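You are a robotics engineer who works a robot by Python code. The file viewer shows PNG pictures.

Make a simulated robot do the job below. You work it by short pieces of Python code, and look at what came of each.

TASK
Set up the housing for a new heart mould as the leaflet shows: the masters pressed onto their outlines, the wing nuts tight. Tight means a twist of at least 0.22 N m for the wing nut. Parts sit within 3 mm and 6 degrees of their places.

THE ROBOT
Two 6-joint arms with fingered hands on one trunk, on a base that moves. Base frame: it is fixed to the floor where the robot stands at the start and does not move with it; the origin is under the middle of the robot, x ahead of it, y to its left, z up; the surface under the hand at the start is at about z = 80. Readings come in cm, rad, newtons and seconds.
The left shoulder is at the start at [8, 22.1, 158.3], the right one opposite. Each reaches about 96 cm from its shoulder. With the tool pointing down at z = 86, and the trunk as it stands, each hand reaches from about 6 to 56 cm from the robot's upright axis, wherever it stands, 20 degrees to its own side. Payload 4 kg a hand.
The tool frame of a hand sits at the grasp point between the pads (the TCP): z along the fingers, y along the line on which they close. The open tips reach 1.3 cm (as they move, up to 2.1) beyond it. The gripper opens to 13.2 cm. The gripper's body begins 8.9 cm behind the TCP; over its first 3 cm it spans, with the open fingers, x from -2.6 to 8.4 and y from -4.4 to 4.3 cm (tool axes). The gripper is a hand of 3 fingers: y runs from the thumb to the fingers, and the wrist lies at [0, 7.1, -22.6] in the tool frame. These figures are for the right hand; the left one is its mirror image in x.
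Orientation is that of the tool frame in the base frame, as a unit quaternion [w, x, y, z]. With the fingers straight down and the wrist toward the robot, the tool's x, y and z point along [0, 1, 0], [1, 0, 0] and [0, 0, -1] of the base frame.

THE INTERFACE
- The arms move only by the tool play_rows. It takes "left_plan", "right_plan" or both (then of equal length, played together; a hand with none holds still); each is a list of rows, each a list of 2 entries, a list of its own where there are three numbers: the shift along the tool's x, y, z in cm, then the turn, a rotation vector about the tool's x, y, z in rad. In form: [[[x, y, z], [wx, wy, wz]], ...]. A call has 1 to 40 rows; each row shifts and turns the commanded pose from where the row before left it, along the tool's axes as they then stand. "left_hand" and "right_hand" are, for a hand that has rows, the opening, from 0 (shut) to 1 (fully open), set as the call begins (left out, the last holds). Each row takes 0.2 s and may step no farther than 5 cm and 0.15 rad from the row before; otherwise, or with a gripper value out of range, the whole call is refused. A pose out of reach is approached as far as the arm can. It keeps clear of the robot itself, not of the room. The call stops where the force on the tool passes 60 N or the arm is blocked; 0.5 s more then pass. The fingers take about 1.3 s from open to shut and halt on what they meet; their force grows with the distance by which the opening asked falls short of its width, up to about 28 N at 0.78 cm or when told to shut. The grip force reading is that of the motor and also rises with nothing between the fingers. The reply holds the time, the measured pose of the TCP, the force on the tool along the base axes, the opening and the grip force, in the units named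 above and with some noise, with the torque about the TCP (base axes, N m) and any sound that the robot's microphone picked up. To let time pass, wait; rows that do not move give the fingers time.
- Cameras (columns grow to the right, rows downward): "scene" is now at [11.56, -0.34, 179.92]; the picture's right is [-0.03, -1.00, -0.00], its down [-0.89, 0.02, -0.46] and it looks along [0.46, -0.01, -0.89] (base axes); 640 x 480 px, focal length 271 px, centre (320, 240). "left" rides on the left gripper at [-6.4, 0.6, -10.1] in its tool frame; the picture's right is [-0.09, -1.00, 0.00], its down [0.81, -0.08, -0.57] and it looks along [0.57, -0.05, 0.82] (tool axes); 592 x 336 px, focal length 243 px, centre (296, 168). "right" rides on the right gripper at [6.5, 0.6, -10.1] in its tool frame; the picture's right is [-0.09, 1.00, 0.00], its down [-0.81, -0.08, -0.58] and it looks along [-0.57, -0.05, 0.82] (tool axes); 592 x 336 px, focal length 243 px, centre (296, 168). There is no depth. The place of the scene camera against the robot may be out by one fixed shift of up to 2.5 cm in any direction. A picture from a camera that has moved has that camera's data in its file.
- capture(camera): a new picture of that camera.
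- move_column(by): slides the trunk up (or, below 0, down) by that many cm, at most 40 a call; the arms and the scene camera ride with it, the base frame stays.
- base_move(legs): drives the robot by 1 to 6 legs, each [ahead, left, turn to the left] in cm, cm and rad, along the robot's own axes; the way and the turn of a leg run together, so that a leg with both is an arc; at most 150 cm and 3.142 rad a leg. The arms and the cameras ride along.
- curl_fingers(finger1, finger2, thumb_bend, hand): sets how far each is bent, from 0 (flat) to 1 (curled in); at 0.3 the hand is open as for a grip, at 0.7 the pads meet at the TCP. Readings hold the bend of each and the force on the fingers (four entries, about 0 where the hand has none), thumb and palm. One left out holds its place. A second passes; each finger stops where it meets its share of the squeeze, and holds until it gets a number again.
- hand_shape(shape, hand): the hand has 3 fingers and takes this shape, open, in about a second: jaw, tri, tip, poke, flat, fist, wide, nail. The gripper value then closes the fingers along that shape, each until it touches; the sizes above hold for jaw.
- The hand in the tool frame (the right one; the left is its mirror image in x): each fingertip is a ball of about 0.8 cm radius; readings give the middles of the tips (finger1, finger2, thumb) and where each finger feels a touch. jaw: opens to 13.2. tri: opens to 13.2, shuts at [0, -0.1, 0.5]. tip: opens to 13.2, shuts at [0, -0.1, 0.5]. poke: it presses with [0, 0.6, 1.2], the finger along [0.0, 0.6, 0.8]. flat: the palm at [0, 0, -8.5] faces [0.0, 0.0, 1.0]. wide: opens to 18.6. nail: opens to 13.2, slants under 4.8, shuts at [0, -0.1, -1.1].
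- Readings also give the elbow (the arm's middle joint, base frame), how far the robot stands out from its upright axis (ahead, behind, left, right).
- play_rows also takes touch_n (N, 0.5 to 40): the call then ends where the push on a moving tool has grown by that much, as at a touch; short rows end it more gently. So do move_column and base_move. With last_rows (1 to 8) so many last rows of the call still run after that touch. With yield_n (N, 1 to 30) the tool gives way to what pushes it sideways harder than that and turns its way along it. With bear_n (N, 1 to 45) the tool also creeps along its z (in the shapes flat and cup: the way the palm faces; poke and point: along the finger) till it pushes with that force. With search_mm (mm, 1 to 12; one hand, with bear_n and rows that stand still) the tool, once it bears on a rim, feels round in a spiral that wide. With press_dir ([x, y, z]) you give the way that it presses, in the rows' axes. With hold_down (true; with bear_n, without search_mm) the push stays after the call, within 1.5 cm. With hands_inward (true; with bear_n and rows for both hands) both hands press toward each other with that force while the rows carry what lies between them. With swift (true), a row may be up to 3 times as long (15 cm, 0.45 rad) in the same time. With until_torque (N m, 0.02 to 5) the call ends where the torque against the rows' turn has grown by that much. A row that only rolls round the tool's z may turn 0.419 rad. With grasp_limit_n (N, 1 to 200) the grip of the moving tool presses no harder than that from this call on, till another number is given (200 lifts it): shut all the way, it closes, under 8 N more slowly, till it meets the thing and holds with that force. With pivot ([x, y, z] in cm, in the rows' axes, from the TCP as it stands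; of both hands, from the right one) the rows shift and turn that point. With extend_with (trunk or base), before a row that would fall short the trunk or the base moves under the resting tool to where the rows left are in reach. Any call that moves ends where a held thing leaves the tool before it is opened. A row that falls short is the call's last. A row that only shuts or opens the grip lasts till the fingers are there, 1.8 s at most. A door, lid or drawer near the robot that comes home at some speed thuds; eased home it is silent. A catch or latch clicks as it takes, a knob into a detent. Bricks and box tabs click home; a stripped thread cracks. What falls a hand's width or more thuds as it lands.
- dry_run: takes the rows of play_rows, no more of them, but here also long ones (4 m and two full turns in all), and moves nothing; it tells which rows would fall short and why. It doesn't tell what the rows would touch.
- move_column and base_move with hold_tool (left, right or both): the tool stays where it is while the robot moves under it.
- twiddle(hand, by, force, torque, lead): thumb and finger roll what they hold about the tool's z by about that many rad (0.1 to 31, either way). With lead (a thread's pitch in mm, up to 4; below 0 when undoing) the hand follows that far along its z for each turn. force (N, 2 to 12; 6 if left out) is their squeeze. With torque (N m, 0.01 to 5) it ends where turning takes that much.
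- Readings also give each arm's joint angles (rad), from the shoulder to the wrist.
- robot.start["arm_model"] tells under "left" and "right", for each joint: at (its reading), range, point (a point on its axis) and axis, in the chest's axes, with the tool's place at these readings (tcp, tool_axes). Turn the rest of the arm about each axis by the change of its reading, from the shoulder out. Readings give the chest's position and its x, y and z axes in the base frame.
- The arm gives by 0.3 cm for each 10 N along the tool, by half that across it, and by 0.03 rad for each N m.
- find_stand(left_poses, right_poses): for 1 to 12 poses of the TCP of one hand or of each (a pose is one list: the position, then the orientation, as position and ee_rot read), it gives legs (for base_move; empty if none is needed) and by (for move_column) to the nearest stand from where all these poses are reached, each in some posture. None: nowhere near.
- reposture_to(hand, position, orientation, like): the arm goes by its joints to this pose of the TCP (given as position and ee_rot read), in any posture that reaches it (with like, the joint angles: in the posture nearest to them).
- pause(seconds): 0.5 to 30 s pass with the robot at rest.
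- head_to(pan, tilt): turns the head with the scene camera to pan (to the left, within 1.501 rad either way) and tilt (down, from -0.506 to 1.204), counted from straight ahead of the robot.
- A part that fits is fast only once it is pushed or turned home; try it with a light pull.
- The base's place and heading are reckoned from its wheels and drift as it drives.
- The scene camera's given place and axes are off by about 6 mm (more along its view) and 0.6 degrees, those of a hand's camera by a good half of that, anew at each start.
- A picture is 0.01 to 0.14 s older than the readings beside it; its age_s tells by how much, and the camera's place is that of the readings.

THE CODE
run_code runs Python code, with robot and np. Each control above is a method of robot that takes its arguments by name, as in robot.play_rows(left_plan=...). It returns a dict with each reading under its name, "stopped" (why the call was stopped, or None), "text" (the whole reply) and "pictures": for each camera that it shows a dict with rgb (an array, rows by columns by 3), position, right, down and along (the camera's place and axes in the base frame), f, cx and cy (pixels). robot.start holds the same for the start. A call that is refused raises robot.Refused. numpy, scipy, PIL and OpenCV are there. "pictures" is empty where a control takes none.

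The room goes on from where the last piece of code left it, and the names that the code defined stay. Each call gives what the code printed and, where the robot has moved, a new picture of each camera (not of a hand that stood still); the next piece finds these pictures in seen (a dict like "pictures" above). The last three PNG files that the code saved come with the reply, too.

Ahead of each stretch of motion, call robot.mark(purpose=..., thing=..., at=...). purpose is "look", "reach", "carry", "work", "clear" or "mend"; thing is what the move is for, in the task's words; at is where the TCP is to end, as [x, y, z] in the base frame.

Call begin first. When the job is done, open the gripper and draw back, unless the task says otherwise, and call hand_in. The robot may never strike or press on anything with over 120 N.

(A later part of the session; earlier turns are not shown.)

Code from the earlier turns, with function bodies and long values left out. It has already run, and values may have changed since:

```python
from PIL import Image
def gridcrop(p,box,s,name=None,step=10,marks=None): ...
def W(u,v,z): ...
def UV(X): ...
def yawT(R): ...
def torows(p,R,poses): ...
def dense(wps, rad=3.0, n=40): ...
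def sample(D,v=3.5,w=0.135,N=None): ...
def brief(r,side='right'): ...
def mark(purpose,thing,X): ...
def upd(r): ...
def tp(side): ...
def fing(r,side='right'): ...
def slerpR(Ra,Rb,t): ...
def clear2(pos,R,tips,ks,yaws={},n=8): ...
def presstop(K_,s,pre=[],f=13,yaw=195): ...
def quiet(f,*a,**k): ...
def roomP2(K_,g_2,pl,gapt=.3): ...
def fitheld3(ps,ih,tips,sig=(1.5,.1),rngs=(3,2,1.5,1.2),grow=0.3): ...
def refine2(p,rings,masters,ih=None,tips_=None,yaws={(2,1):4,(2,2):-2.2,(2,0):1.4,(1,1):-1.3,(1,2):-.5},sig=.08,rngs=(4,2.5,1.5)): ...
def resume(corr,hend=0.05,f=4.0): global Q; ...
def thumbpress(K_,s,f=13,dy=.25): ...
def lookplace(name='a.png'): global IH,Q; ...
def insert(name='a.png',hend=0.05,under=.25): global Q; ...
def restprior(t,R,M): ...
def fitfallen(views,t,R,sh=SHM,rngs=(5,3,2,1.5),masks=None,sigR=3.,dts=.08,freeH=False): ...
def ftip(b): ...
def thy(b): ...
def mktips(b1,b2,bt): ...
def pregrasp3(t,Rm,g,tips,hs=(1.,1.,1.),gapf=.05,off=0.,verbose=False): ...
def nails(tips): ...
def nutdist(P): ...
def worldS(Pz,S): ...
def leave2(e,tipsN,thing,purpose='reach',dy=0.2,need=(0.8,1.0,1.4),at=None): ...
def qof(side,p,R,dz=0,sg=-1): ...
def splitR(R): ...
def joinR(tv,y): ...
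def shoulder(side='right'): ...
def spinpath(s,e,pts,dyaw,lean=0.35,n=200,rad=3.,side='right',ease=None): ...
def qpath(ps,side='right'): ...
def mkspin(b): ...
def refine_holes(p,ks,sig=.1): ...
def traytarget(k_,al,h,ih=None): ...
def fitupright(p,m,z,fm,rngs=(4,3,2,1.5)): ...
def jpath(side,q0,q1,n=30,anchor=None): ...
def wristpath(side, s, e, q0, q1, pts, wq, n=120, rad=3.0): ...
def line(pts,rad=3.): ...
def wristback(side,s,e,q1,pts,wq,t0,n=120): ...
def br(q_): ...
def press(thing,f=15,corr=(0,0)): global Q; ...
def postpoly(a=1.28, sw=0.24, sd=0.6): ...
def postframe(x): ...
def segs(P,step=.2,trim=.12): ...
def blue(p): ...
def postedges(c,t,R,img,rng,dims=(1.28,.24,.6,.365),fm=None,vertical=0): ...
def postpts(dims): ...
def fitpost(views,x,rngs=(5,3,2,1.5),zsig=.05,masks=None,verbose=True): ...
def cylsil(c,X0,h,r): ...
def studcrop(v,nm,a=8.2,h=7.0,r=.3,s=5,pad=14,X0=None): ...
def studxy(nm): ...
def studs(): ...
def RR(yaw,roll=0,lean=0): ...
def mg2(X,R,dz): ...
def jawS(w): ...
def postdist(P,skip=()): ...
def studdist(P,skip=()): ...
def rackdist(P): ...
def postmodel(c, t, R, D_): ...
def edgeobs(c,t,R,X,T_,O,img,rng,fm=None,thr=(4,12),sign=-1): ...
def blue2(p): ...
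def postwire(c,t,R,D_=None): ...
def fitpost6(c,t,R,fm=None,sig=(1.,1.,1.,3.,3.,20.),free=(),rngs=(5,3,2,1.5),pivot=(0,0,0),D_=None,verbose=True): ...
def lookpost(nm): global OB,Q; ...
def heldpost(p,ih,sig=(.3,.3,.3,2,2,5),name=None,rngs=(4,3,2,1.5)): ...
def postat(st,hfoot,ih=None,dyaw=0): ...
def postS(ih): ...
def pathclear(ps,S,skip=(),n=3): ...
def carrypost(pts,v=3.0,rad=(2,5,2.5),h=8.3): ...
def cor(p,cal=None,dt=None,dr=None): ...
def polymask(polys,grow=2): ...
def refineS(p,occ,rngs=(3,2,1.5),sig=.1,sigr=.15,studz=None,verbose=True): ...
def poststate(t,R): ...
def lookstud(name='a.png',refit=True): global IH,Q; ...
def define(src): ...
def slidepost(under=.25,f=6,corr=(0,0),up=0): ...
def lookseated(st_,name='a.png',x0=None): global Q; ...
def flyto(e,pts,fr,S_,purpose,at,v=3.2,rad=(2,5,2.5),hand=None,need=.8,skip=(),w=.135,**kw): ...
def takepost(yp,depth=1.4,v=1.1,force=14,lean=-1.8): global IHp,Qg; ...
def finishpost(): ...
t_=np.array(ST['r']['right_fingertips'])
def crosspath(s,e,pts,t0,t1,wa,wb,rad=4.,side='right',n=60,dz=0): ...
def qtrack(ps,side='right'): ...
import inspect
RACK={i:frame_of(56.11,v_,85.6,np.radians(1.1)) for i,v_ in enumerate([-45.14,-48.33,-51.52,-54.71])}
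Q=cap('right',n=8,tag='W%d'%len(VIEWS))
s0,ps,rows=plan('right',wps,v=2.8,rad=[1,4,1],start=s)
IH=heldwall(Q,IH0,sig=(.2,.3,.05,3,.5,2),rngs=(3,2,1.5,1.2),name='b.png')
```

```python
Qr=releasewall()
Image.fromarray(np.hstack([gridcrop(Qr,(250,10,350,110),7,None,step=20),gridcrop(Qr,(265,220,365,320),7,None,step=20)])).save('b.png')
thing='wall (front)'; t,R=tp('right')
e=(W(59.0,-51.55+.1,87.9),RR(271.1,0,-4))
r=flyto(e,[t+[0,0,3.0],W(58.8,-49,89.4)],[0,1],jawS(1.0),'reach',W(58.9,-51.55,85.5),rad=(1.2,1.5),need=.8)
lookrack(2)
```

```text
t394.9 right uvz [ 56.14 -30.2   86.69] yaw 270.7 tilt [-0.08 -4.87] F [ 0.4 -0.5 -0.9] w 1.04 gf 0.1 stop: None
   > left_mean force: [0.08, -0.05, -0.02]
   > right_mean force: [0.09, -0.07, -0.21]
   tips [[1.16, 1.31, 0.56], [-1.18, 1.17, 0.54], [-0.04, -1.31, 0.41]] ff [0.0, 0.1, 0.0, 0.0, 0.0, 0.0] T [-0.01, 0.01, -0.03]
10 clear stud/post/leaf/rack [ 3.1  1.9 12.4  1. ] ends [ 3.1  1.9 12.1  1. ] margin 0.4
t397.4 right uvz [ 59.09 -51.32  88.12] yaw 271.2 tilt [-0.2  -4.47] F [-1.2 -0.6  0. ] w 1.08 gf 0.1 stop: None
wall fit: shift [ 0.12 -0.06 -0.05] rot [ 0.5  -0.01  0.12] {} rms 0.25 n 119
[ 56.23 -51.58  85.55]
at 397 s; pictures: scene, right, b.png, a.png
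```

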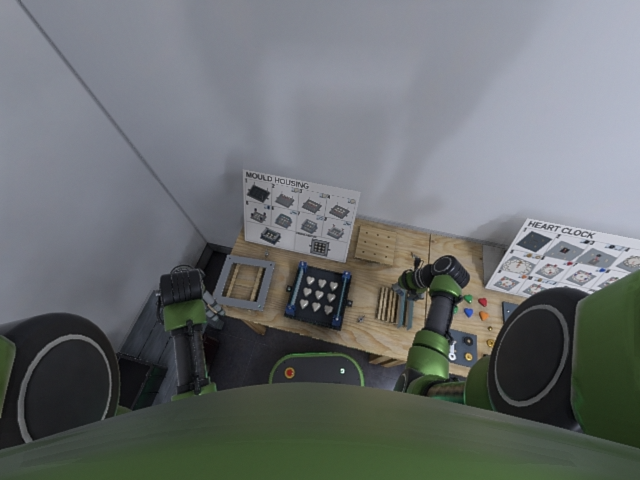

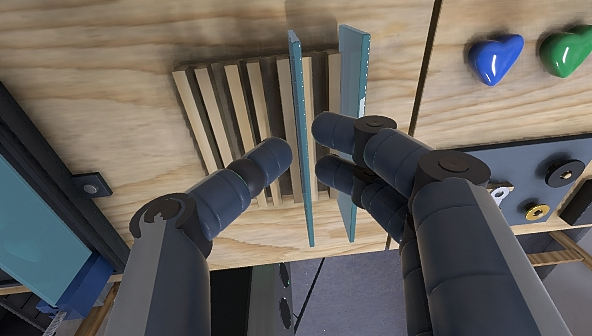

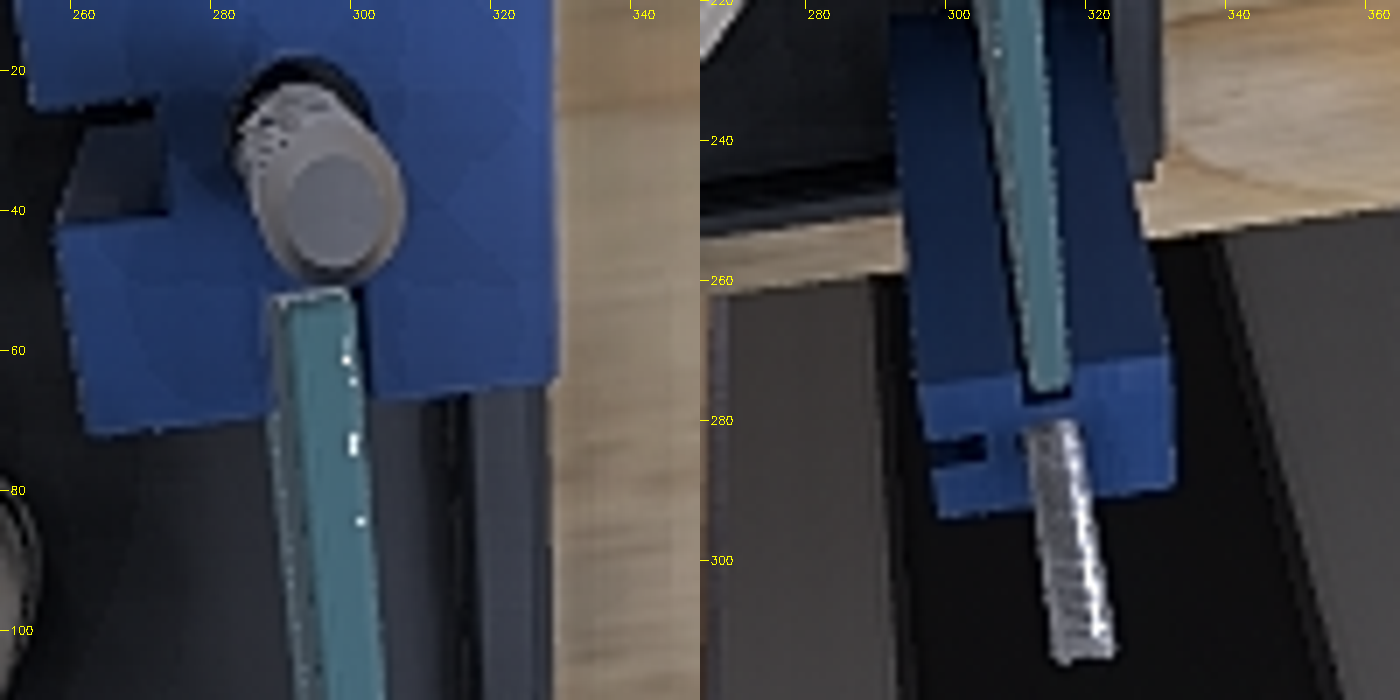

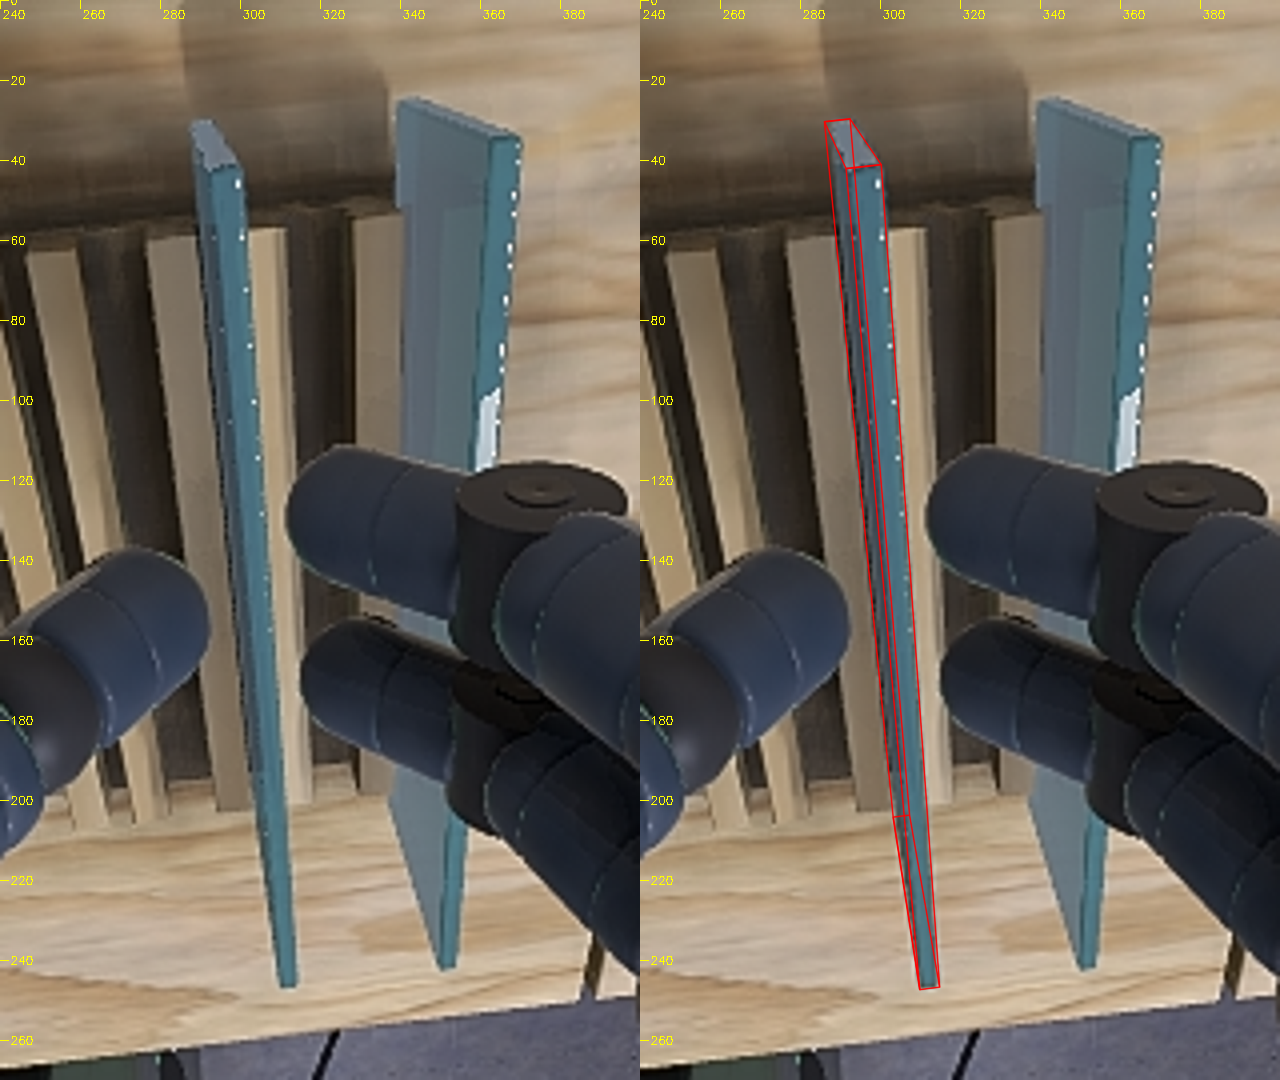

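```python
r=takewall(RACK[2],271.1,dz=-.05)
top=(IH[0][2]); print('top z in tool',top)
if r['stopped'] is None and top<.1 and max(r['right_finger forces'])<.6: r=shutwall()
print(np.round(r['right_joint angles'],2))
```

```text
t398.9 right uvz [ 59.08 -51.45  85.52] yaw 271.3 tilt [ 0.3  -3.85] F [-0.1  0.  -0.5] w 1.08 gf 0.0 stop: None
   tips [[1.16, 1.31, 0.56], [-1.22, 1.34, 0.44], [-0.04, -1.31, 0.41]] ff [0.1, 0.0, 0.1, 0.0, 0.0, 0.1] T [0.01, -0.02, -0.01]
wall fit: shift [0.08 0.05 0.15] rot [-0.11  0.12 -0.09] {} rms 0.31 n 121
   corners in tool (top, top, foot, foot) [[-10.17, 0.04, -0.22], [4.63, 0.03, -0.19], [-10.18, -0.34, 4.77], [4.62, -0.35, 4.79]]
top z in tool -0.205579793373794
t400.1 right uvz [ 59.05 -51.46  85.49] yaw 271.3 tilt [ 0.29 -3.86] F [ 0.2 -0.6 -0.2] w 0.22 gf 18.0 stop: None
   > left_mean force: [0.14, -0.22, -0.04]
   > right_mean force: [-0.11, -0.28, 0.31]
   > right_touch: [[1.03, 0.12, 0.45], [-1.28, 0.19, 0.42], [0.05, -0.2, 0.24]]
   tips [[1.09, 0.65, 0.51], [-1.17, 0.81, 0.48], [0.01, -0.75, 0.32]] ff [8.4, 7.1, 0.0, 0.1, 15.2, 0.0] T [-0.02, -0.03, 0.02]
wall fit: shift [ 0.    0.06 -0.15] rot [-0.84 -0.04  0.53] {} rms 0.30 n 107
   corners in tool (top, top, foot, foot) [[-10.17, 0.06, -0.06], [4.63, -0.09, -0.06], [-10.18, -0.25, 4.93], [4.62, -0.4, 4.93]]
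[ 0.53 -0.17  0.    1.53  0.61 -1.55  1.24]
at 400 s; pictures: scene, right, a.png
```

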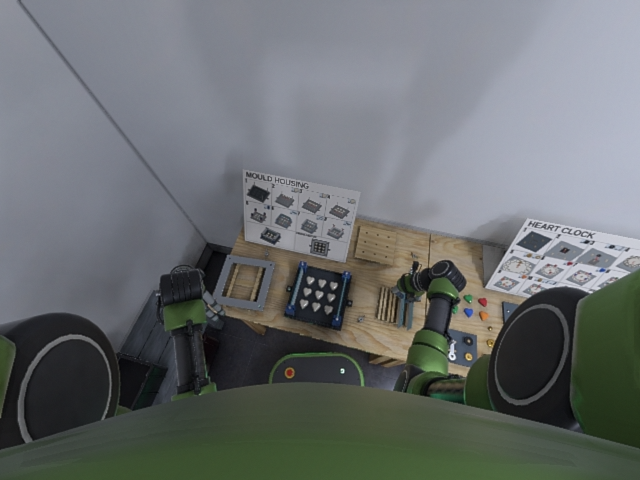

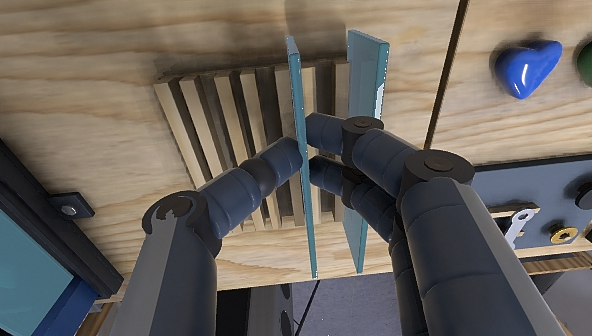

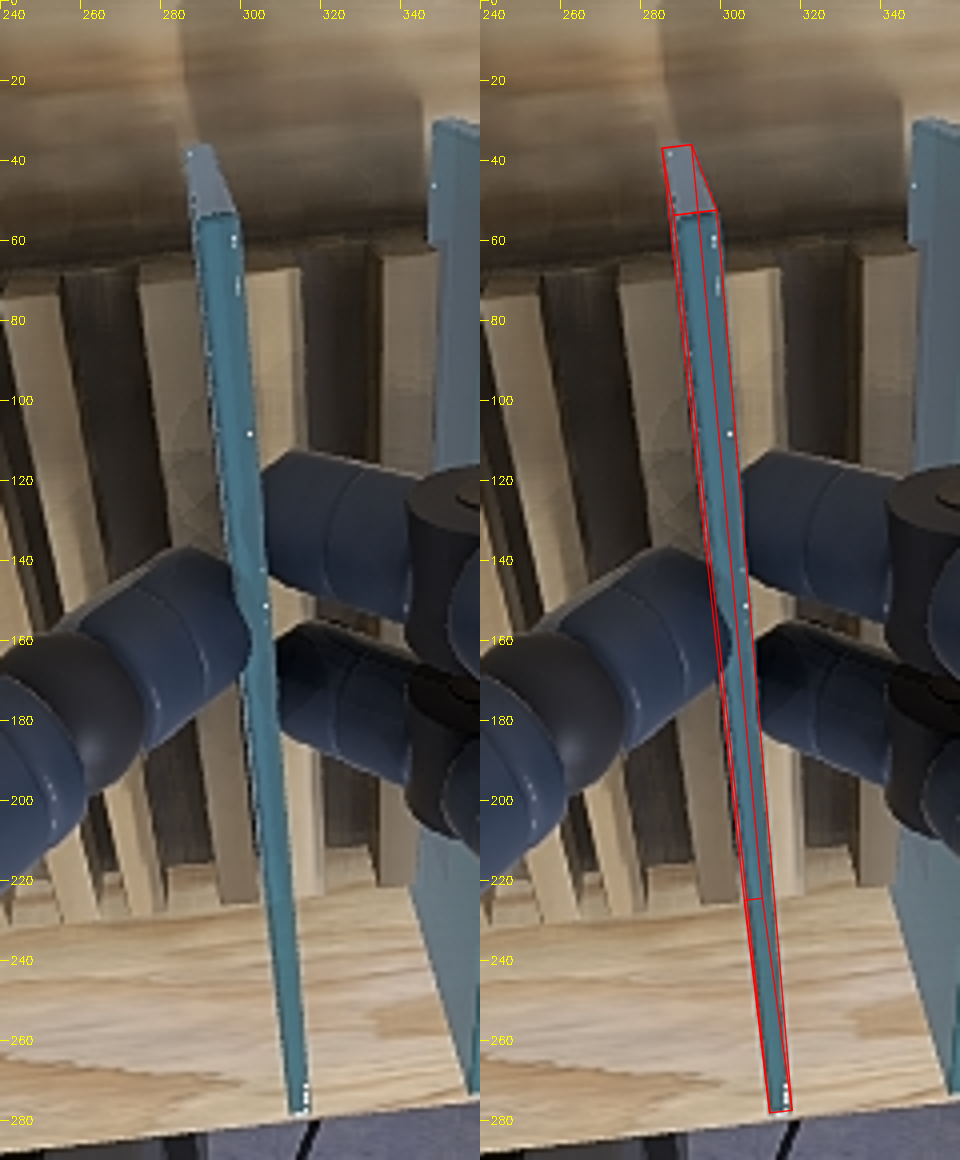

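```python
define('''
def wallsdist(P):
    out=[9.]
    for k_,(t,R) in PLACED.items(): out.append(boxdist(np.c_[P[:,0:1]*uu+P[:,1:2]*vv+P[:,2:3]*[0,0,1.],P[:,3]],t,R).min())
    return min(out)
''')
s=tp('right'); SW=np.vstack([jawS(.1),wallS(IH)])
for sd in 'FB':
  e=wallat(sd,2.9,3); print(sd,UV(e[0]).round(1),qof('right',*e,sg=1))
  for pts,t0,t1,wa,wb in [([W(57,-49,96.5),(e[0]*.6+W(57,-49,0)*.4)*[1,1,0]+[0,0,97.5]],.55,.72,(1.2,-.5,1.6),(1.9,.5,1.5))]:
    s1=(s[0]+[0,0,5.6],s[1]); dn,qs=crosspath(s1,e,pts,t0,t1,wa,wb)
    dn=[(s[0]+[0,0,h],s[1]) for h in np.linspace(0,5.6,20)[:-1]]+dn
    ps=sample(dn,2.6,.135,None); q=qtrack(ps)
    print(len(ps),pathclear(ps[4:],SW))
    for p_,q_ in zip(ps,q): print(UV(p_[0]).round(1),'yaw %.0f tilt %.0f'%(yawT(p_[1]),np.degrees(np.arccos(-p_[1][2,2]))),'low %.1f'%(worldS(p_,SW)[:,2].min()),q_.round(2))
```

```text
F [ 44.8 -25.3  94.8] (array([-0.88147894, -0.34080242,  0.        ,  1.94882602,  2.56882909,
        1.32525502,  1.23911673]), np.float64(0.29351090631297927))
19 [ 0.5  2.7 20.5  4.4]
[ 59.  -51.5  86.8] yaw -89 tilt 4 low 81.8 [ 0.52 -0.17  0.    1.57  0.61 -1.58  1.27  0.43]
[ 59.  -51.5  89.4] yaw -89 tilt 4 low 84.4 [ 0.52 -0.18  0.    1.66  0.61 -1.64  1.31  0.36]
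[ 58.8 -51.1  91.8] yaw -91 tilt 3 low 86.7 [ 0.53 -0.21  0.    1.76  0.64 -1.68  1.36  0.33]
[ 57.9 -50.1  94. ] yaw -97 tilt 4 low 88.5 [ 0.57 -0.28  0.    1.87  0.72 -1.64  1.42  0.37]
[ 56.9 -48.6  95.8] yaw -103 tilt 8 low 89.9 [ 0.58 -0.36  0.    1.96  0.79 -1.56  1.48  0.45]
[ 55.7 -46.5  96.6] yaw -109 tilt 12 low 90.5 [ 0.56 -0.46  0.    2.02  0.86 -1.43  1.52  0.54]
[ 54.5 -44.2  96.8] yaw -114 tilt 16 low 90.7 [ 0.52 -0.55  0.    2.05  0.94 -1.26  1.54  0.51]
[ 53.3 -41.9  97. ] yaw -120 tilt 21 low 90.9 [ 0.43 -0.64  0.    2.07  1.02 -1.04  1.55  0.5 ]
[ 52.2 -39.6  97.2] yaw -126 tilt 25 low 91.2 [ 0.26 -0.72  0.    2.07  1.13 -0.76  1.57  0.44]
[ 51.2 -37.7  97.3] yaw -132 tilt 29 low 91.7 [ 0.01 -0.77  0.    2.05  1.26 -0.41  1.59  0.39]
[ 50.4 -36.2  97.3] yaw -140 tilt 31 low 92.5 [-0.24 -0.78  0.    2.03  1.48 -0.1   1.56  0.37]
[ 49.5 -34.5  97.1] yaw -149 tilt 31 low 93.0 [-0.54 -0.77  0.    2.02  1.72  0.25  1.53  0.39]
[ 48.8 -33.1  96.9] yaw -157 tilt 28 low 92.4 [-0.72 -0.73  0.    2.04  1.92  0.52  1.49  0.42]
[ 48.  -31.6  96.6] yaw -161 tilt 22 low 91.7 [-0.83 -0.66  0.    2.05  2.13  0.73  1.37  0.49]
[ 47.2 -30.   96.1] yaw -166 tilt 16 low 91.0 [-0.87 -0.59  0.    2.05  2.28  0.91  1.3   0.52]
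[ 46.4 -28.4  95.7] yaw -170 tilt 10 low 90.4 [-0.89 -0.51  0.    2.03  2.39  1.06  1.26  0.47]
[ 45.6 -26.9  95.2] yaw -175 tilt 5 low 90.0 [-0.89 -0.42  0.    2.    2.49  1.2   1.24  0.38]
[ 45.  -25.8  94.9] yaw -178 tilt 4 low 89.7 [-0.88 -0.37  0.    1.96  2.54  1.29  1.24  0.32]
[ 44.8 -25.3  94.8] yaw -179 tilt 5 low 89.6 [-0.88 -0.34  0.    1.95  2.57  1.33  1.24  0.29]
B [ 61.2 -25.   94.8] (array([-0.44299558, -0.07323708,  0.        ,  1.71071523,  2.73601951,
        1.14074532,  0.81258367]), np.float64(0.1263204861617928))
21 [ 0.5  2.7 10.3  3.7]
[ 59.  -51.5  86.8] yaw -89 tilt 4 low 81.8 [ 0.52 -0.17  0.    1.57  0.61 -1.58  1.27  0.43]
[ 59.  -51.5  89.3] yaw -89 tilt 4 low 84.3 [ 0.52 -0.18  0.    1.66  0.61 -1.64  1.31  0.36]
[ 58.8 -51.2  91.6] yaw -90 tilt 3 low 86.5 [ 0.53 -0.21  0.    1.75  0.64 -1.67  1.35  0.33]
[ 58.1 -50.3  93.5] yaw -96 tilt 4 low 87.9 [ 0.57 -0.28  0.    1.85  0.71 -1.63  1.4   0.38]
[ 57.5 -49.2  95.3] yaw -102 tilt 8 low 89.3 [ 0.59 -0.35  0.    1.93  0.79 -1.56  1.45  0.45]
[ 57.4 -47.3  96.4] yaw -108 tilt 13 low 90.1 [ 0.57 -0.41  0.    1.98  0.86 -1.44  1.49  0.57]
[ 57.7 -45.2  96.8] yaw -113 tilt 17 low 90.4 [ 0.52 -0.47  0.    2.    0.93 -1.28  1.53  0.56]
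[ 58.1 -43.   96.9] yaw -119 tilt 22 low 90.5 [ 0.44 -0.52  0.    2.    1.   -1.08  1.56  0.56]
[ 58.4 -40.8  97.1] yaw -124 tilt 26 low 90.7 [ 0.33 -0.56  0.    1.99  1.08 -0.85  1.58  0.57]
[ 58.8 -38.7  97.2] yaw -130 tilt 30 low 91.1 [ 0.17 -0.59  0.    1.97  1.17 -0.58  1.6   0.56]
[ 59.  -37.4  97.3] yaw -137 tilt 33 low 91.7 [ 0.05 -0.6   0.    1.94  1.3  -0.36  1.59  0.55]
[ 59.2 -36.3  97.3] yaw -145 tilt 35 low 92.5 [-0.08 -0.6   0.    1.92  1.45 -0.15  1.57  0.55]
[ 59.4 -35.2  97.2] yaw -155 tilt 36 low 93.2 [-0.21 -0.59  0.    1.91  1.6   0.07  1.54  0.57]
[ 59.6 -34.2  97.1] yaw -164 tilt 35 low 93.1 [-0.33 -0.56  0.    1.9   1.74  0.28  1.52  0.59]
[ 59.8 -33.3  97. ] yaw -172 tilt 33 low 92.5 [-0.42 -0.52  0.    1.9   1.87  0.46  1.5   0.63]
[ 60.  -31.7  96.7] yaw -175 tilt 27 low 91.9 [-0.45 -0.46  0.    1.91  2.16  0.59  1.26  0.65]
[ 60.3 -30.1  96.2] yaw -176 tilt 20 low 91.2 [-0.46 -0.37  0.    1.9   2.39  0.73  1.05  0.47]
[ 60.6 -28.4  95.7] yaw -177 tilt 12 low 90.5 [-0.46 -0.28  0.    1.86  2.54  0.88  0.93  0.32]
[ 60.9 -26.7  95.2] yaw -178 tilt 6 low 90.0 [-0.45 -0.18  0.    1.8   2.65  1.02  0.86  0.21]
[ 61.1 -25.5  94.9] yaw -179 tilt 4 low 89.7 [-0.45 -0.1   0.    1.74  2.71  1.11  0.82  0.15]
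[ 61.2 -25.   94.8] yaw -179 tilt 5 low 89.6 [-0.44 -0.07  0.    1.71  2.74  1.14  0.81  0.13]
at 400 s; pictures: none, as the robot has not moved
```

```python
define('''
def sampleq(dn,v=2.6,w=.135,dq=.2,side='right'):
    q=qtrack(dn,side)[:,:7]; P=np.array([p for p,_ in dn]); dp=np.linalg.norm(np.diff(P,axis=0),axis=1); dr=np.array([np.linalg.norm(Rot.from_matrix(a[1].T@b[1]).as_rotvec()) for a,b in zip(dn[:-1],dn[1:])])
    cst=np.maximum(np.maximum(dp/v,dr/w),np.nan_to_num(np.abs(np.diff(q,axis=0)).max(1))/dq); C=np.r_[0,np.cumsum(cst)]; n=int(np.ceil(C[-1]+1.5)); st_=np.ones(n); st_[0]=.55; st_[-1]=.3; st_[-2]=.7; ts=np.cumsum(st_)/st_.sum()*C[-1]; out=[]
    for t in ts:
        i=min(np.searchsorted(C,t,'right')-1,len(dn)-2); a=np.clip((t-C[i])/max(cst[i],1e-9),0,1); out.append((P[i]*(1-a)+P[i+1]*a,slerpR(dn[i][1],dn[i+1][1],a)))
    return out
''')
sd='F'; e=wallat(sd,2.9,3); pts=[W(57,-49,96.5),(e[0]*.6+W(57,-49,0)*.4)*[1,1,0]+[0,0,97.5]]
s1=(s[0]+[0,0,5.6],s[1]); dn,qs=crosspath(s1,e,pts,.55,.72,(1.2,-.5,1.6),(1.9,.5,1.5))
dn=[(s[0]+[0,0,h],s[1]) for h in np.linspace(0,5.6,20)[:-1]]+dn
ps=sampleq(dn); rows=torows(*s,ps); print(len(ps),pathclear(ps[4:],SW)); t_=robot.dry_run(right_plan=rows)['text']; print(t_[:300]); assert 'every row is in reach' in t_
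mark('carry',thing,wallat(sd,-5)[0])
r=upd(robot.play_rows(right_plan=rows)); brief(r); fing(r); print(np.round(r['right_joint angles'],2))
lookwall(rngs=(4,2,1.5,1.2))
```

```text
22 [ 0.5  2.7 20.5  4.4]
right hand would fall short: row 6, 7, 8, 9, 10, 11, 12, 13, 14, 15, 16, 17, 18, 19, 20, 21, 22 (row 6: the arm would meet the robot's body; short by 0.6 cm and 0.035 rad; another posture of the arm reaches the last pose; with extend_with the robot looks for a place from which the rows are in reach)
Traceback (most recent call last):
  File "code250", line 12, in <module>
    ps=sampleq(dn); rows=torows(*s,ps); print(len(ps),pathclear(ps[4:],SW)); t_=robot.dry_run(right_plan=rows)['text']; print(t_[:300]); assert 'every row is in reach' in t_
                                                                                                                                                ^^^^^^^^^^^^^^^^^^^^^^^^^^^^^
AssertionError
at 400 s; pictures: scene
```

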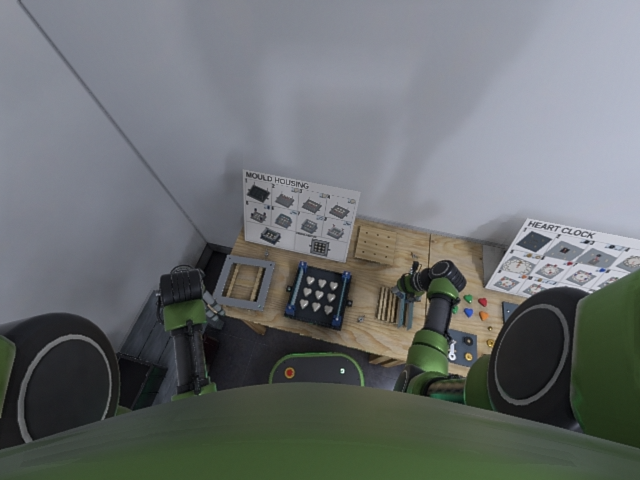

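```python
res={}
for sd in 'FB':
  e=wallat(sd,2.9,3)
  for name,p1,pm,t0,t1 in [('a',W(58.5,-45,96),W(54,-35,97.3),.5,.72),('b',W(59,-42,96.3),W(55,-33,97.3),.45,.7),('c',W(60,-45,96),W(57,-33,97.3),.45,.68)]:
    if sd=='B': pm=W(60,UV(pm)[1],97.3)
    # one smooth line, orientation held till p1
    ln=line([s[0],s[0]+[0,0,8.0],p1,pm,e[0]],[3,4,4]) if False else None
    head=dense([s,(s[0]+[0,0,8.5],s[1]),(p1,slerpR(s[1],e[1],.08))],[3.])
    dn,qs=crosspath(head[-1],e,[pm],t0,t1,(1.2,-.5,1.6),(1.9,.5,1.5))
    ps=sampleq(list(head[:-1])+dn); rows=torows(*s,ps); t_=robot.dry_run(right_plan=rows)['text']; res[sd,name]=ps
    print(sd,name,len(ps),pathclear(ps[4:],SW),t_[:200]); print(qtrack(ps)[:,[0,1]].round(2).T.tolist())
```

```text
F a 24 [ 0.6  2.7 16.4  4.6] every row is in reach
right fingertips at the last pose, as now bent (base frame): [[49.3, -14.6, 94.2], [48.6, -12.3, 94.3], [50.4, -13.0, 94.4]]
[[0.52, 0.52, 0.52, 0.48, 0.4, 0.32, 0.3, 0.29, 0.25, 0.19, 0.1, -0.01, -0.13, -0.26, -0.41, -0.56, -0.69, -0.79, -0.86, -0.89, -0.9, -0.89, -0.89, -0.88], [-0.17, -0.18, -0.19, -0.21, -0.23, -0.25, -0.32, -0.4, -0.48, -0.55, -0.61, -0.66, -0.68, -0.7, -0.7, -0.69, -0.68, -0.65, -0.6, -0.54, -0.47, -0.41, -0.36, -0.34]]
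F b 25 [ 0.6  2.7 14.7  4.3] every row is in reach
right fingertips at the last pose, as now bent (base frame): [[49.3, -14.6, 94.2], [48.6, -12.3, 94.3], [50.4, -13.0, 94.4]]
[[0.52, 0.52, 0.52, 0.48, 0.4, 0.32, 0.23, 0.21, 0.19, 0.17, 0.12, 0.05, -0.04, -0.15, -0.28, -0.42, -0.56, -0.69, -0.79, -0.85, -0.88, -0.89, -0.89, -0.89, -0.88], [-0.17, -0.18, -0.19, -0.21, -0.22, -0.23, -0.24, -0.29, -0.36, -0.44, -0.51, -0.57, -0.62, -0.64, -0.66, -0.67, -0.66, -0.65, -0.62, -0.58, -0.52, -0.46, -0.4, -0.36, -0.34]]
F c 24 [ 0.6  2.7 13.7  4.6] every row is in reach
right fingertips at the last pose, as now bent (base frame): [[49.3, -14.6, 94.2], [48.5, -12.3, 94.3], [50.4, -13.0, 94.4]]
[[0.52, 0.52, 0.52, 0.48, 0.4, 0.32, 0.3, 0.29, 0.25, 0.2, 0.12, 0.02, -0.08, -0.21, -0.34, -0.48, -0.61, -0.72, -0.8, -0.85, -0.87, -0.88, -0.88, -0.88], [-0.17, -0.18, -0.19, -0.2, -0.21, -0.21, -0.27, -0.34, -0.41, -0.47, -0.53, -0.57, -0.6, -0.62, -0.63, -0.64, -0.63, -0.61, -0.57, -0.52, -0.46, -0.4, -0.36, -0.34]]
B a 25 [ 0.5  2.7 10.3  4.5] every row is in reach
right fingertips at the last pose, as now bent (base frame): [[65.1, -10.2, 94.2], [64.4, -7.9, 94.4], [66.3, -8.6, 94.4]]
[[0.52, 0.52, 0.52, 0.48, 0.41, 0.33, 0.31, 0.3, 0.28, 0.25, 0.19, 0.12, 0.03, -0.06, -0.16, -0.27, -0.37, -0.45, -0.48, -0.48, -0.48, -0.47, -0.46, -0.45, -0.44], [-0.17, -0.18, -0.19, -0.21, -0.23, -0.25, -0.29, -0.34, -0.39, -0.44, -0.48, -0.51, -0.53, -0.54, -0.54, -0.53, -0.5, -0.47, -0.44, -0.4, -0.33, -0.25, -0.16, -0.1, -0.07]]
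B b 26 [ 0.5  2.7 10.3  4.3] every row is in reach
right fingertips at the last pose, as now bent (base frame): [[65.2, -10.2, 94.2], [64.5, -7.9, 94.4], [66.3, -8.6, 94.4]]
[[0.52, 0.52, 0.52, 0.48, 0.41, 0.32, 0.24, 0.21, 0.21, 0.21, 0.18, 0.14, 0.08, 0.0, -0.08, -0.19, -0.29, -0.39, -0.47, -0.49, -0.49, -0.48, -0.47, -0.46, -0.45, -0.44], [-0.17, -0.18, -0.19, -0.21, -0.22, -0.23, -0.24, -0.27, -0.32, -0.37, -0.42, -0.47, -0.51, -0.53, -0.54, -0.54, -0.52, -0.5, -0.47, -0.43, -0.39, -0.33, -0.25, -0.16, -0.1, -0.07]]
B c 25 [ 0.5  2.7 10.3  4.5] every row is in reach
right fingertips at the last pose, as now bent (base frame): [[65.2, -10.2, 94.2], [64.4, -7.9, 94.4], [66.3, -8.6, 94.4]]
[[0.52, 0.52, 0.52, 0.48, 0.41, 0.33, 0.31, 0.31, 0.3, 0.27, 0.22, 0.15, 0.06, -0.03, -0.14, -0.25, -0.35, -0.44, -0.47, -0.47, -0.47, -0.47, -0.46, -0.45, -0.44], [-0.17, -0.18, -0.19, -0.2, -0.21, -0.21, -0.25, -0.31, -0.37, -0.42, -0.47, -0.51, -0.54, -0.56, -0.56, -0.55, -0.52, -0.49, -0.46, -0.41, -0.34, -0.26, -0.17, -0.1, -0.07]]
at 400 s; pictures: scene
```

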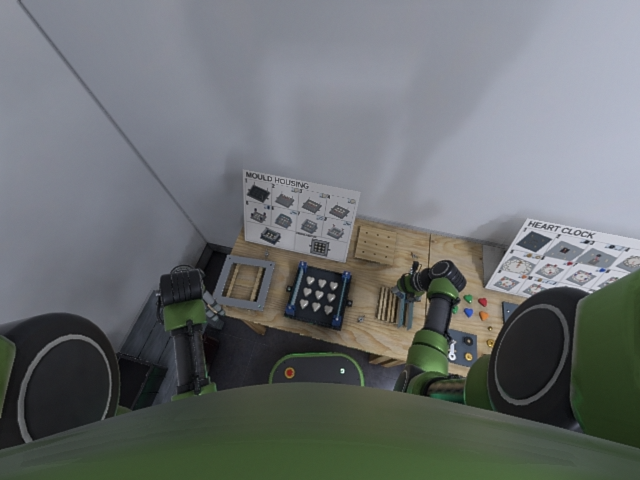

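```python
sd='F'; ps=res['F','a']; rows=torows(*s,ps)
mark('carry',thing,wallat(sd,-5)[0])
r=upd(robot.play_rows(right_plan=rows)); brief(r); fing(r); print(np.round(r['right_joint angles'],2))
lookwall(rngs=(4,2,1.5,1.2))
```

```text
t405.6 right uvz [ 44.84 -25.2   94.84] yaw 180.6 tilt [-3.38  2.6 ] F [-0.2  0.1 -1.1] w 0.22 gf 18.1 stop: None
   > right_touch: [[1.07, 0.13, 0.4], [-1.21, 0.23, 0.3], [0.03, -0.18, 0.3]]
   tips [[1.21, 0.76, 0.38], [-1.22, 0.77, 0.48], [0.01, -0.75, 0.32]] ff [7.9, 7.7, 0.1, 0.0, 15.4, 0.1] T [-0.02, -0.01, 0.01]
[-0.9  -0.34  0.    1.95  2.56  1.34  1.25]
wall fit: shift [-0.06  0.04  0.03] rot [ 1.63 -0.78  0.24] {} rms 0.22 n 109
   corners in tool (top, top, foot, foot) [[-10.23, 0.07, 0.04], [4.56, -0.12, -0.15], [-10.17, -0.38, 5.02], [4.62, -0.57, 4.83]]
view fit: masters 191 studs 0 all 191 rms 0.15 dt [-0.1   0.01 -0.08] dr [0.03 0.03 0.01]
post fit: shift [-0.04  0.1   0.  ] rot [0.  0.  0.6] {} rms 0.07 n 18
post fit: shift [0.08 0.03 0.  ] rot [ 0.  -0.  -0.2] {} rms 0.10 n 24
near foot [-0.08  0.1   3.02] far foot [-0.07  0.03  3.52] near top [ 0.09 -0.06  8.01] far top [ 0.1  -0.12  8.51]
at 406 s; pictures: scene, right, a.png
```

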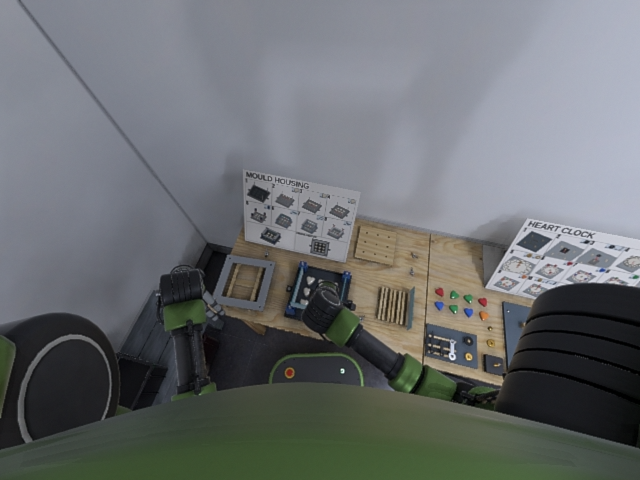

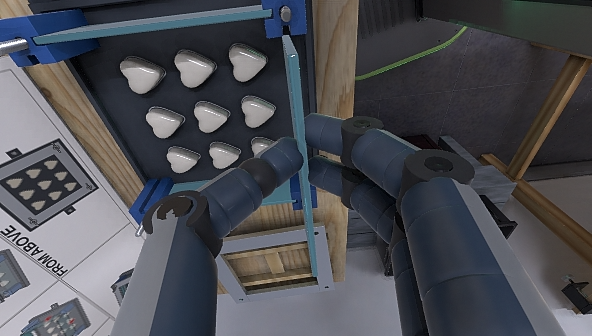

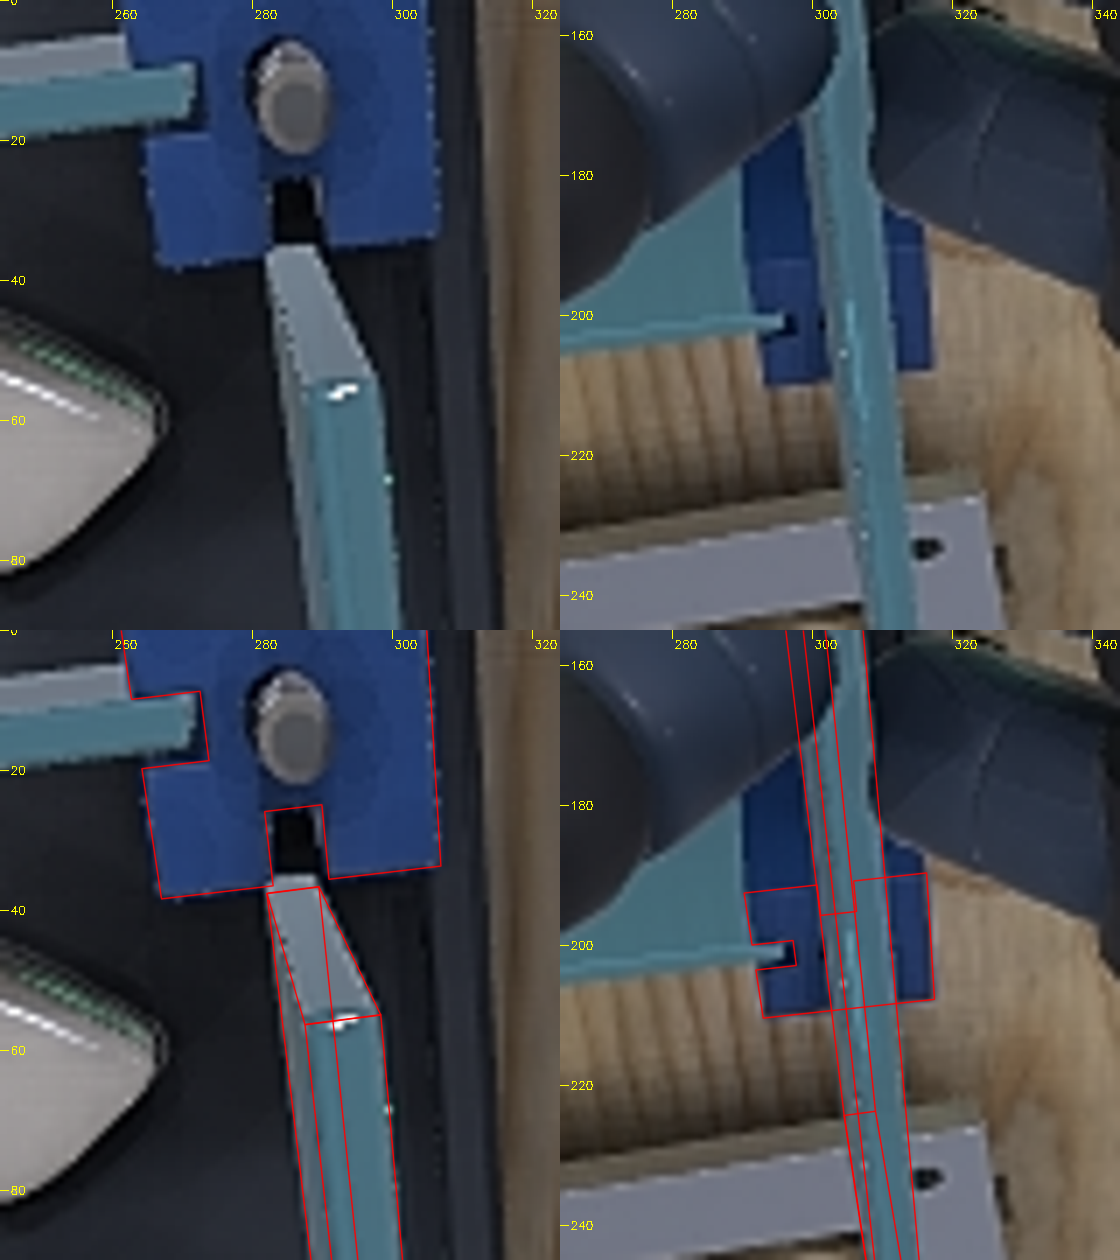

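```python
IH=heldwall(Q,IH,sig=(.2,.3,.1,3,2,2),rngs=(3,2.5,2,1.5),name='b.png'); c=cor(Q); print(wallstate(c['t'],c['R']))
src=inspect.getsource(lookwall).replace("sig=(.2,.3,.05,3,.5,2)","sig=(.2,.3,.08,3,1.,2)"); define(src)
r=wallmove(.22,3.0,dx=-.1,dyn=.02,dyf=.01,v=.7,f=3)
```

```text
wall fit: shift [0.06 0.02 0.19] rot [-0.07 -0.91  0.11] {} rms 0.20 n 109
   corners in tool (top, top, foot, foot) [[-10.18, 0.07, 0.02], [4.61, -0.13, -0.42], [-10.04, -0.37, 4.99], [4.75, -0.57, 4.56]]
near foot [0.06 0.11 3.28] far foot [0.06 0.03 3.54] near top [ 0.15 -0.04  8.28] far top [ 0.15 -0.13  8.54]
t407.6 right uvz [ 44.85 -25.32  91.85] yaw 180.4 tilt [-5.24  4.74] F [ 0.4 -1.1  0. ] w 0.22 gf 18.0 stop: None
   > right_touch: [[1.07, 0.09, 0.41], [-1.24, 0.21, 0.44], [0.03, -0.22, 0.29]]
   tips [[1.21, 0.76, 0.38], [-1.22, 0.77, 0.48], [0.01, -0.75, 0.32]] ff [7.9, 7.6, 0.0, 0.1, 15.6, 0.0] T [-0.03, -0.03, 0.0]
wall fit: shift [-0.  0.  0.] rot [ 0.05 -0.06 -0.02] {} rms 0.21 n 109
   corners in tool (top, top, foot, foot) [[-10.18, 0.07, 0.03], [4.61, -0.12, -0.42], [-10.04, -0.38, 5.0], [4.75, -0.58, 4.55]]
view fit: masters 243 studs 0 all 244 rms 0.17 dt [-0.08  0.02 -0.06] dr [ 0.08 -0.02 -0.06]
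post fit: shift [-0.02 -0.   -0.  ] rot [-0.   0.   0.5] {} rms 0.10 n 24
post fit: shift [ 0.01 -0.01  0.  ] rot [0.  0.  0.1] {} rms 0.08 n 21
near foot [-0.   -0.04  0.13] far foot [0.02 0.   0.95] near top [ 0.27 -0.04  5.12] far top [0.3  0.   5.94]
at 408 s; pictures: scene, right, b.png, a.png
```

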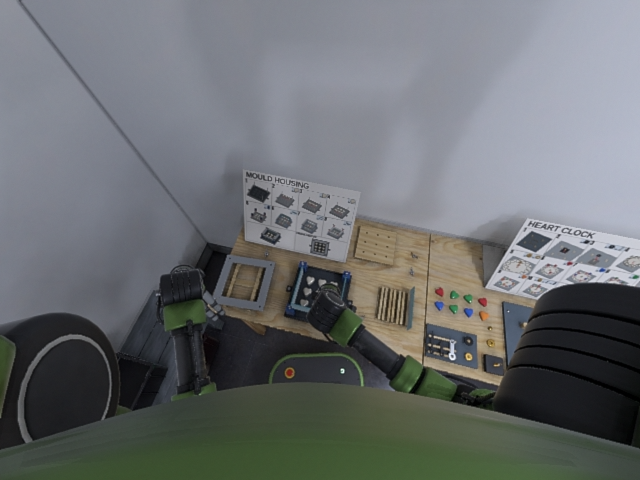

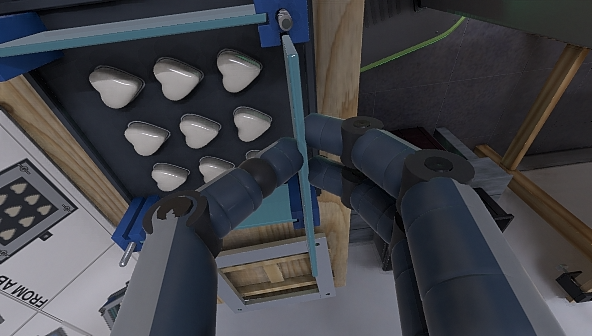

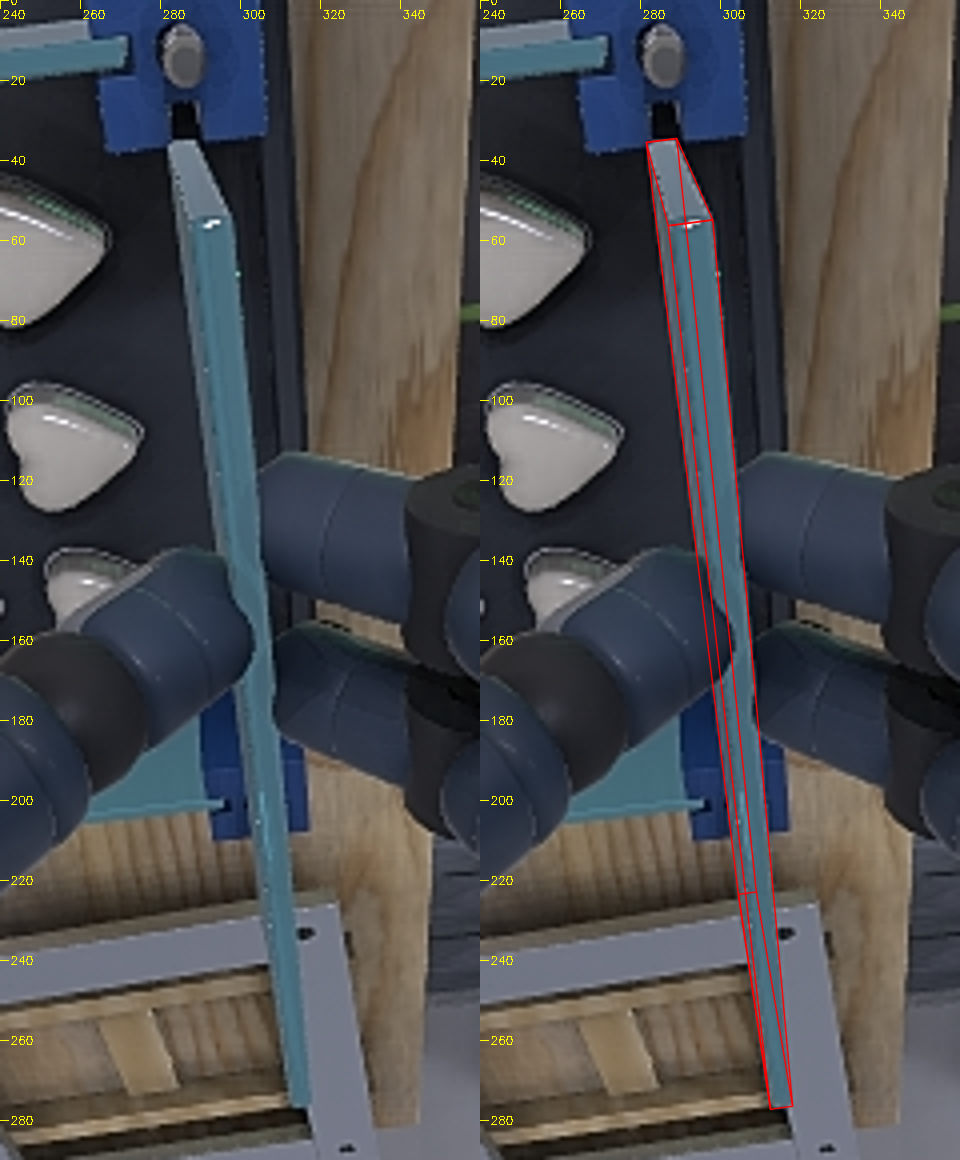

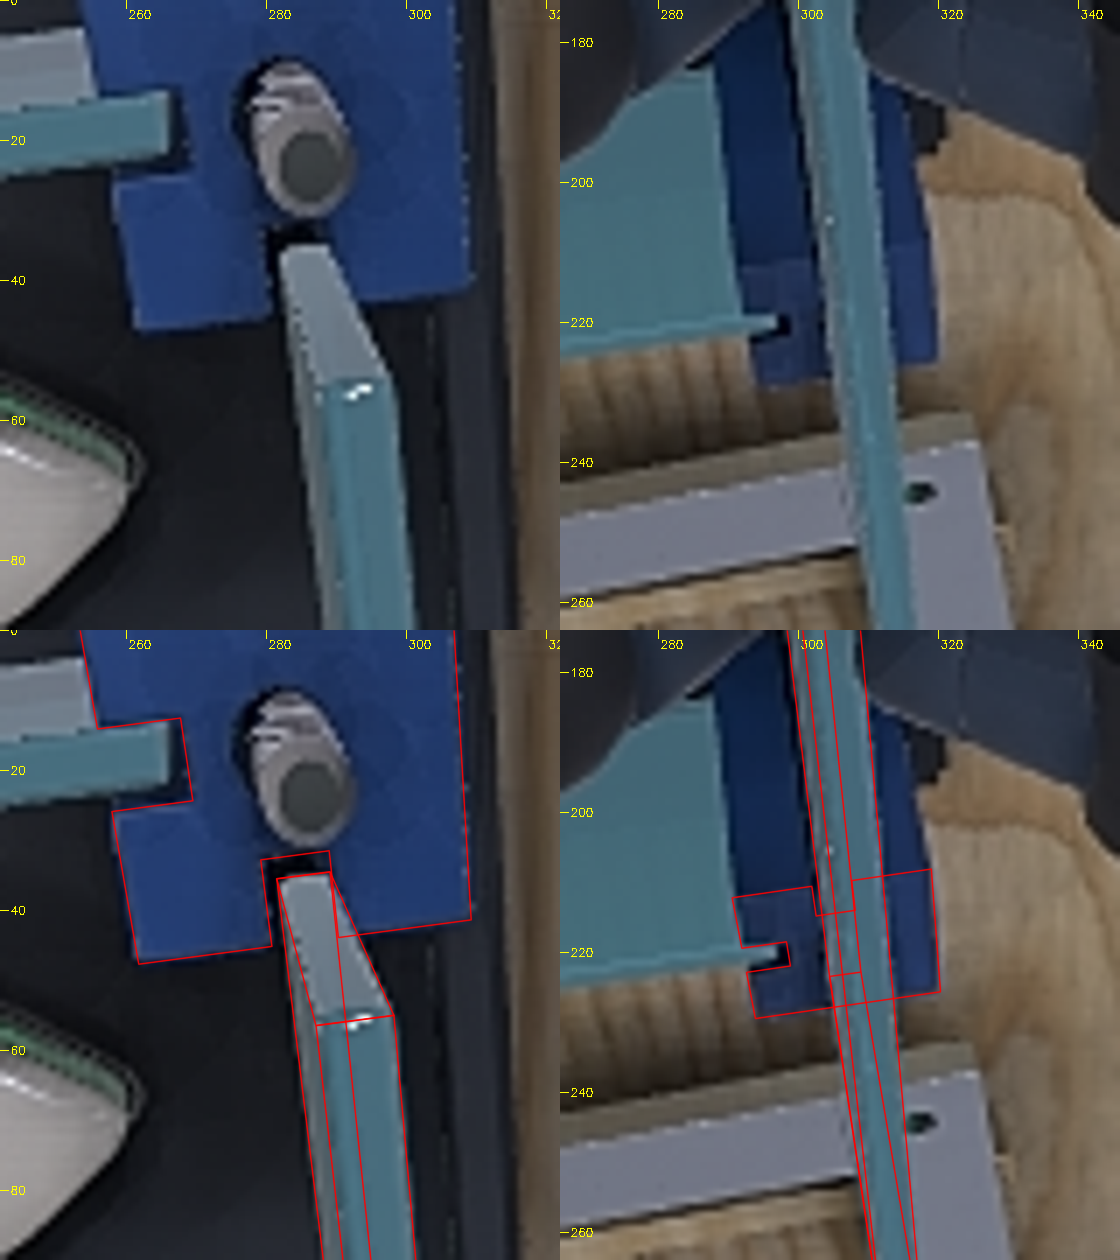

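```python
r=wallpath([(1,.05,3.2,-.02,-.005,0),(3,-.5,3.1,-.02,-.005,0)])
```

```text
t408.8 right uvz [ 44.99 -25.21  91.19] yaw 180.4 tilt [-5.12  4.73] F [-0.3 -0.  -0.5] w 0.22 gf 18.1 stop: None
   > right_touch: [[1.03, 0.11, 0.41], [-1.18, 0.2, 0.46], [-0.03, -0.25, 0.3]]
   tips [[1.21, 0.76, 0.38], [-1.22, 0.77, 0.48], [0.01, -0.75, 0.32]] ff [7.9, 7.6, 0.0, 0.1, 15.5, 0.1] T [-0.01, -0.01, 0.01]
wall fit: shift [ 0.01 -0.   -0.02] rot [-0.01  0.15  0.02] {} rms 0.20 n 109
   corners in tool (top, top, foot, foot) [[-10.17, 0.08, 0.02], [4.62, -0.13, -0.39], [-10.04, -0.37, 5.0], [4.75, -0.58, 4.59]]
view fit: masters 250 studs 0 all 250 rms 0.15 dt [-0.18  0.   -0.01] dr [ 0.04 -0.01 -0.06]
post fit: shift [ 0.01 -0.   -0.  ] rot [0.  0.  0.3] {} rms 0.11 n 27
post fit: shift [-0.01  0.    0.  ] rot [ 0. -0.  0.] {} rms 0.08 n 21
near foot [-0.1   0.02 -0.5 ] far foot [-0.08  0.05  0.34] near top [0.18 0.01 4.49] far top [0.21 0.04 5.33]
at 409 s; pictures: scene, right, a.png
```

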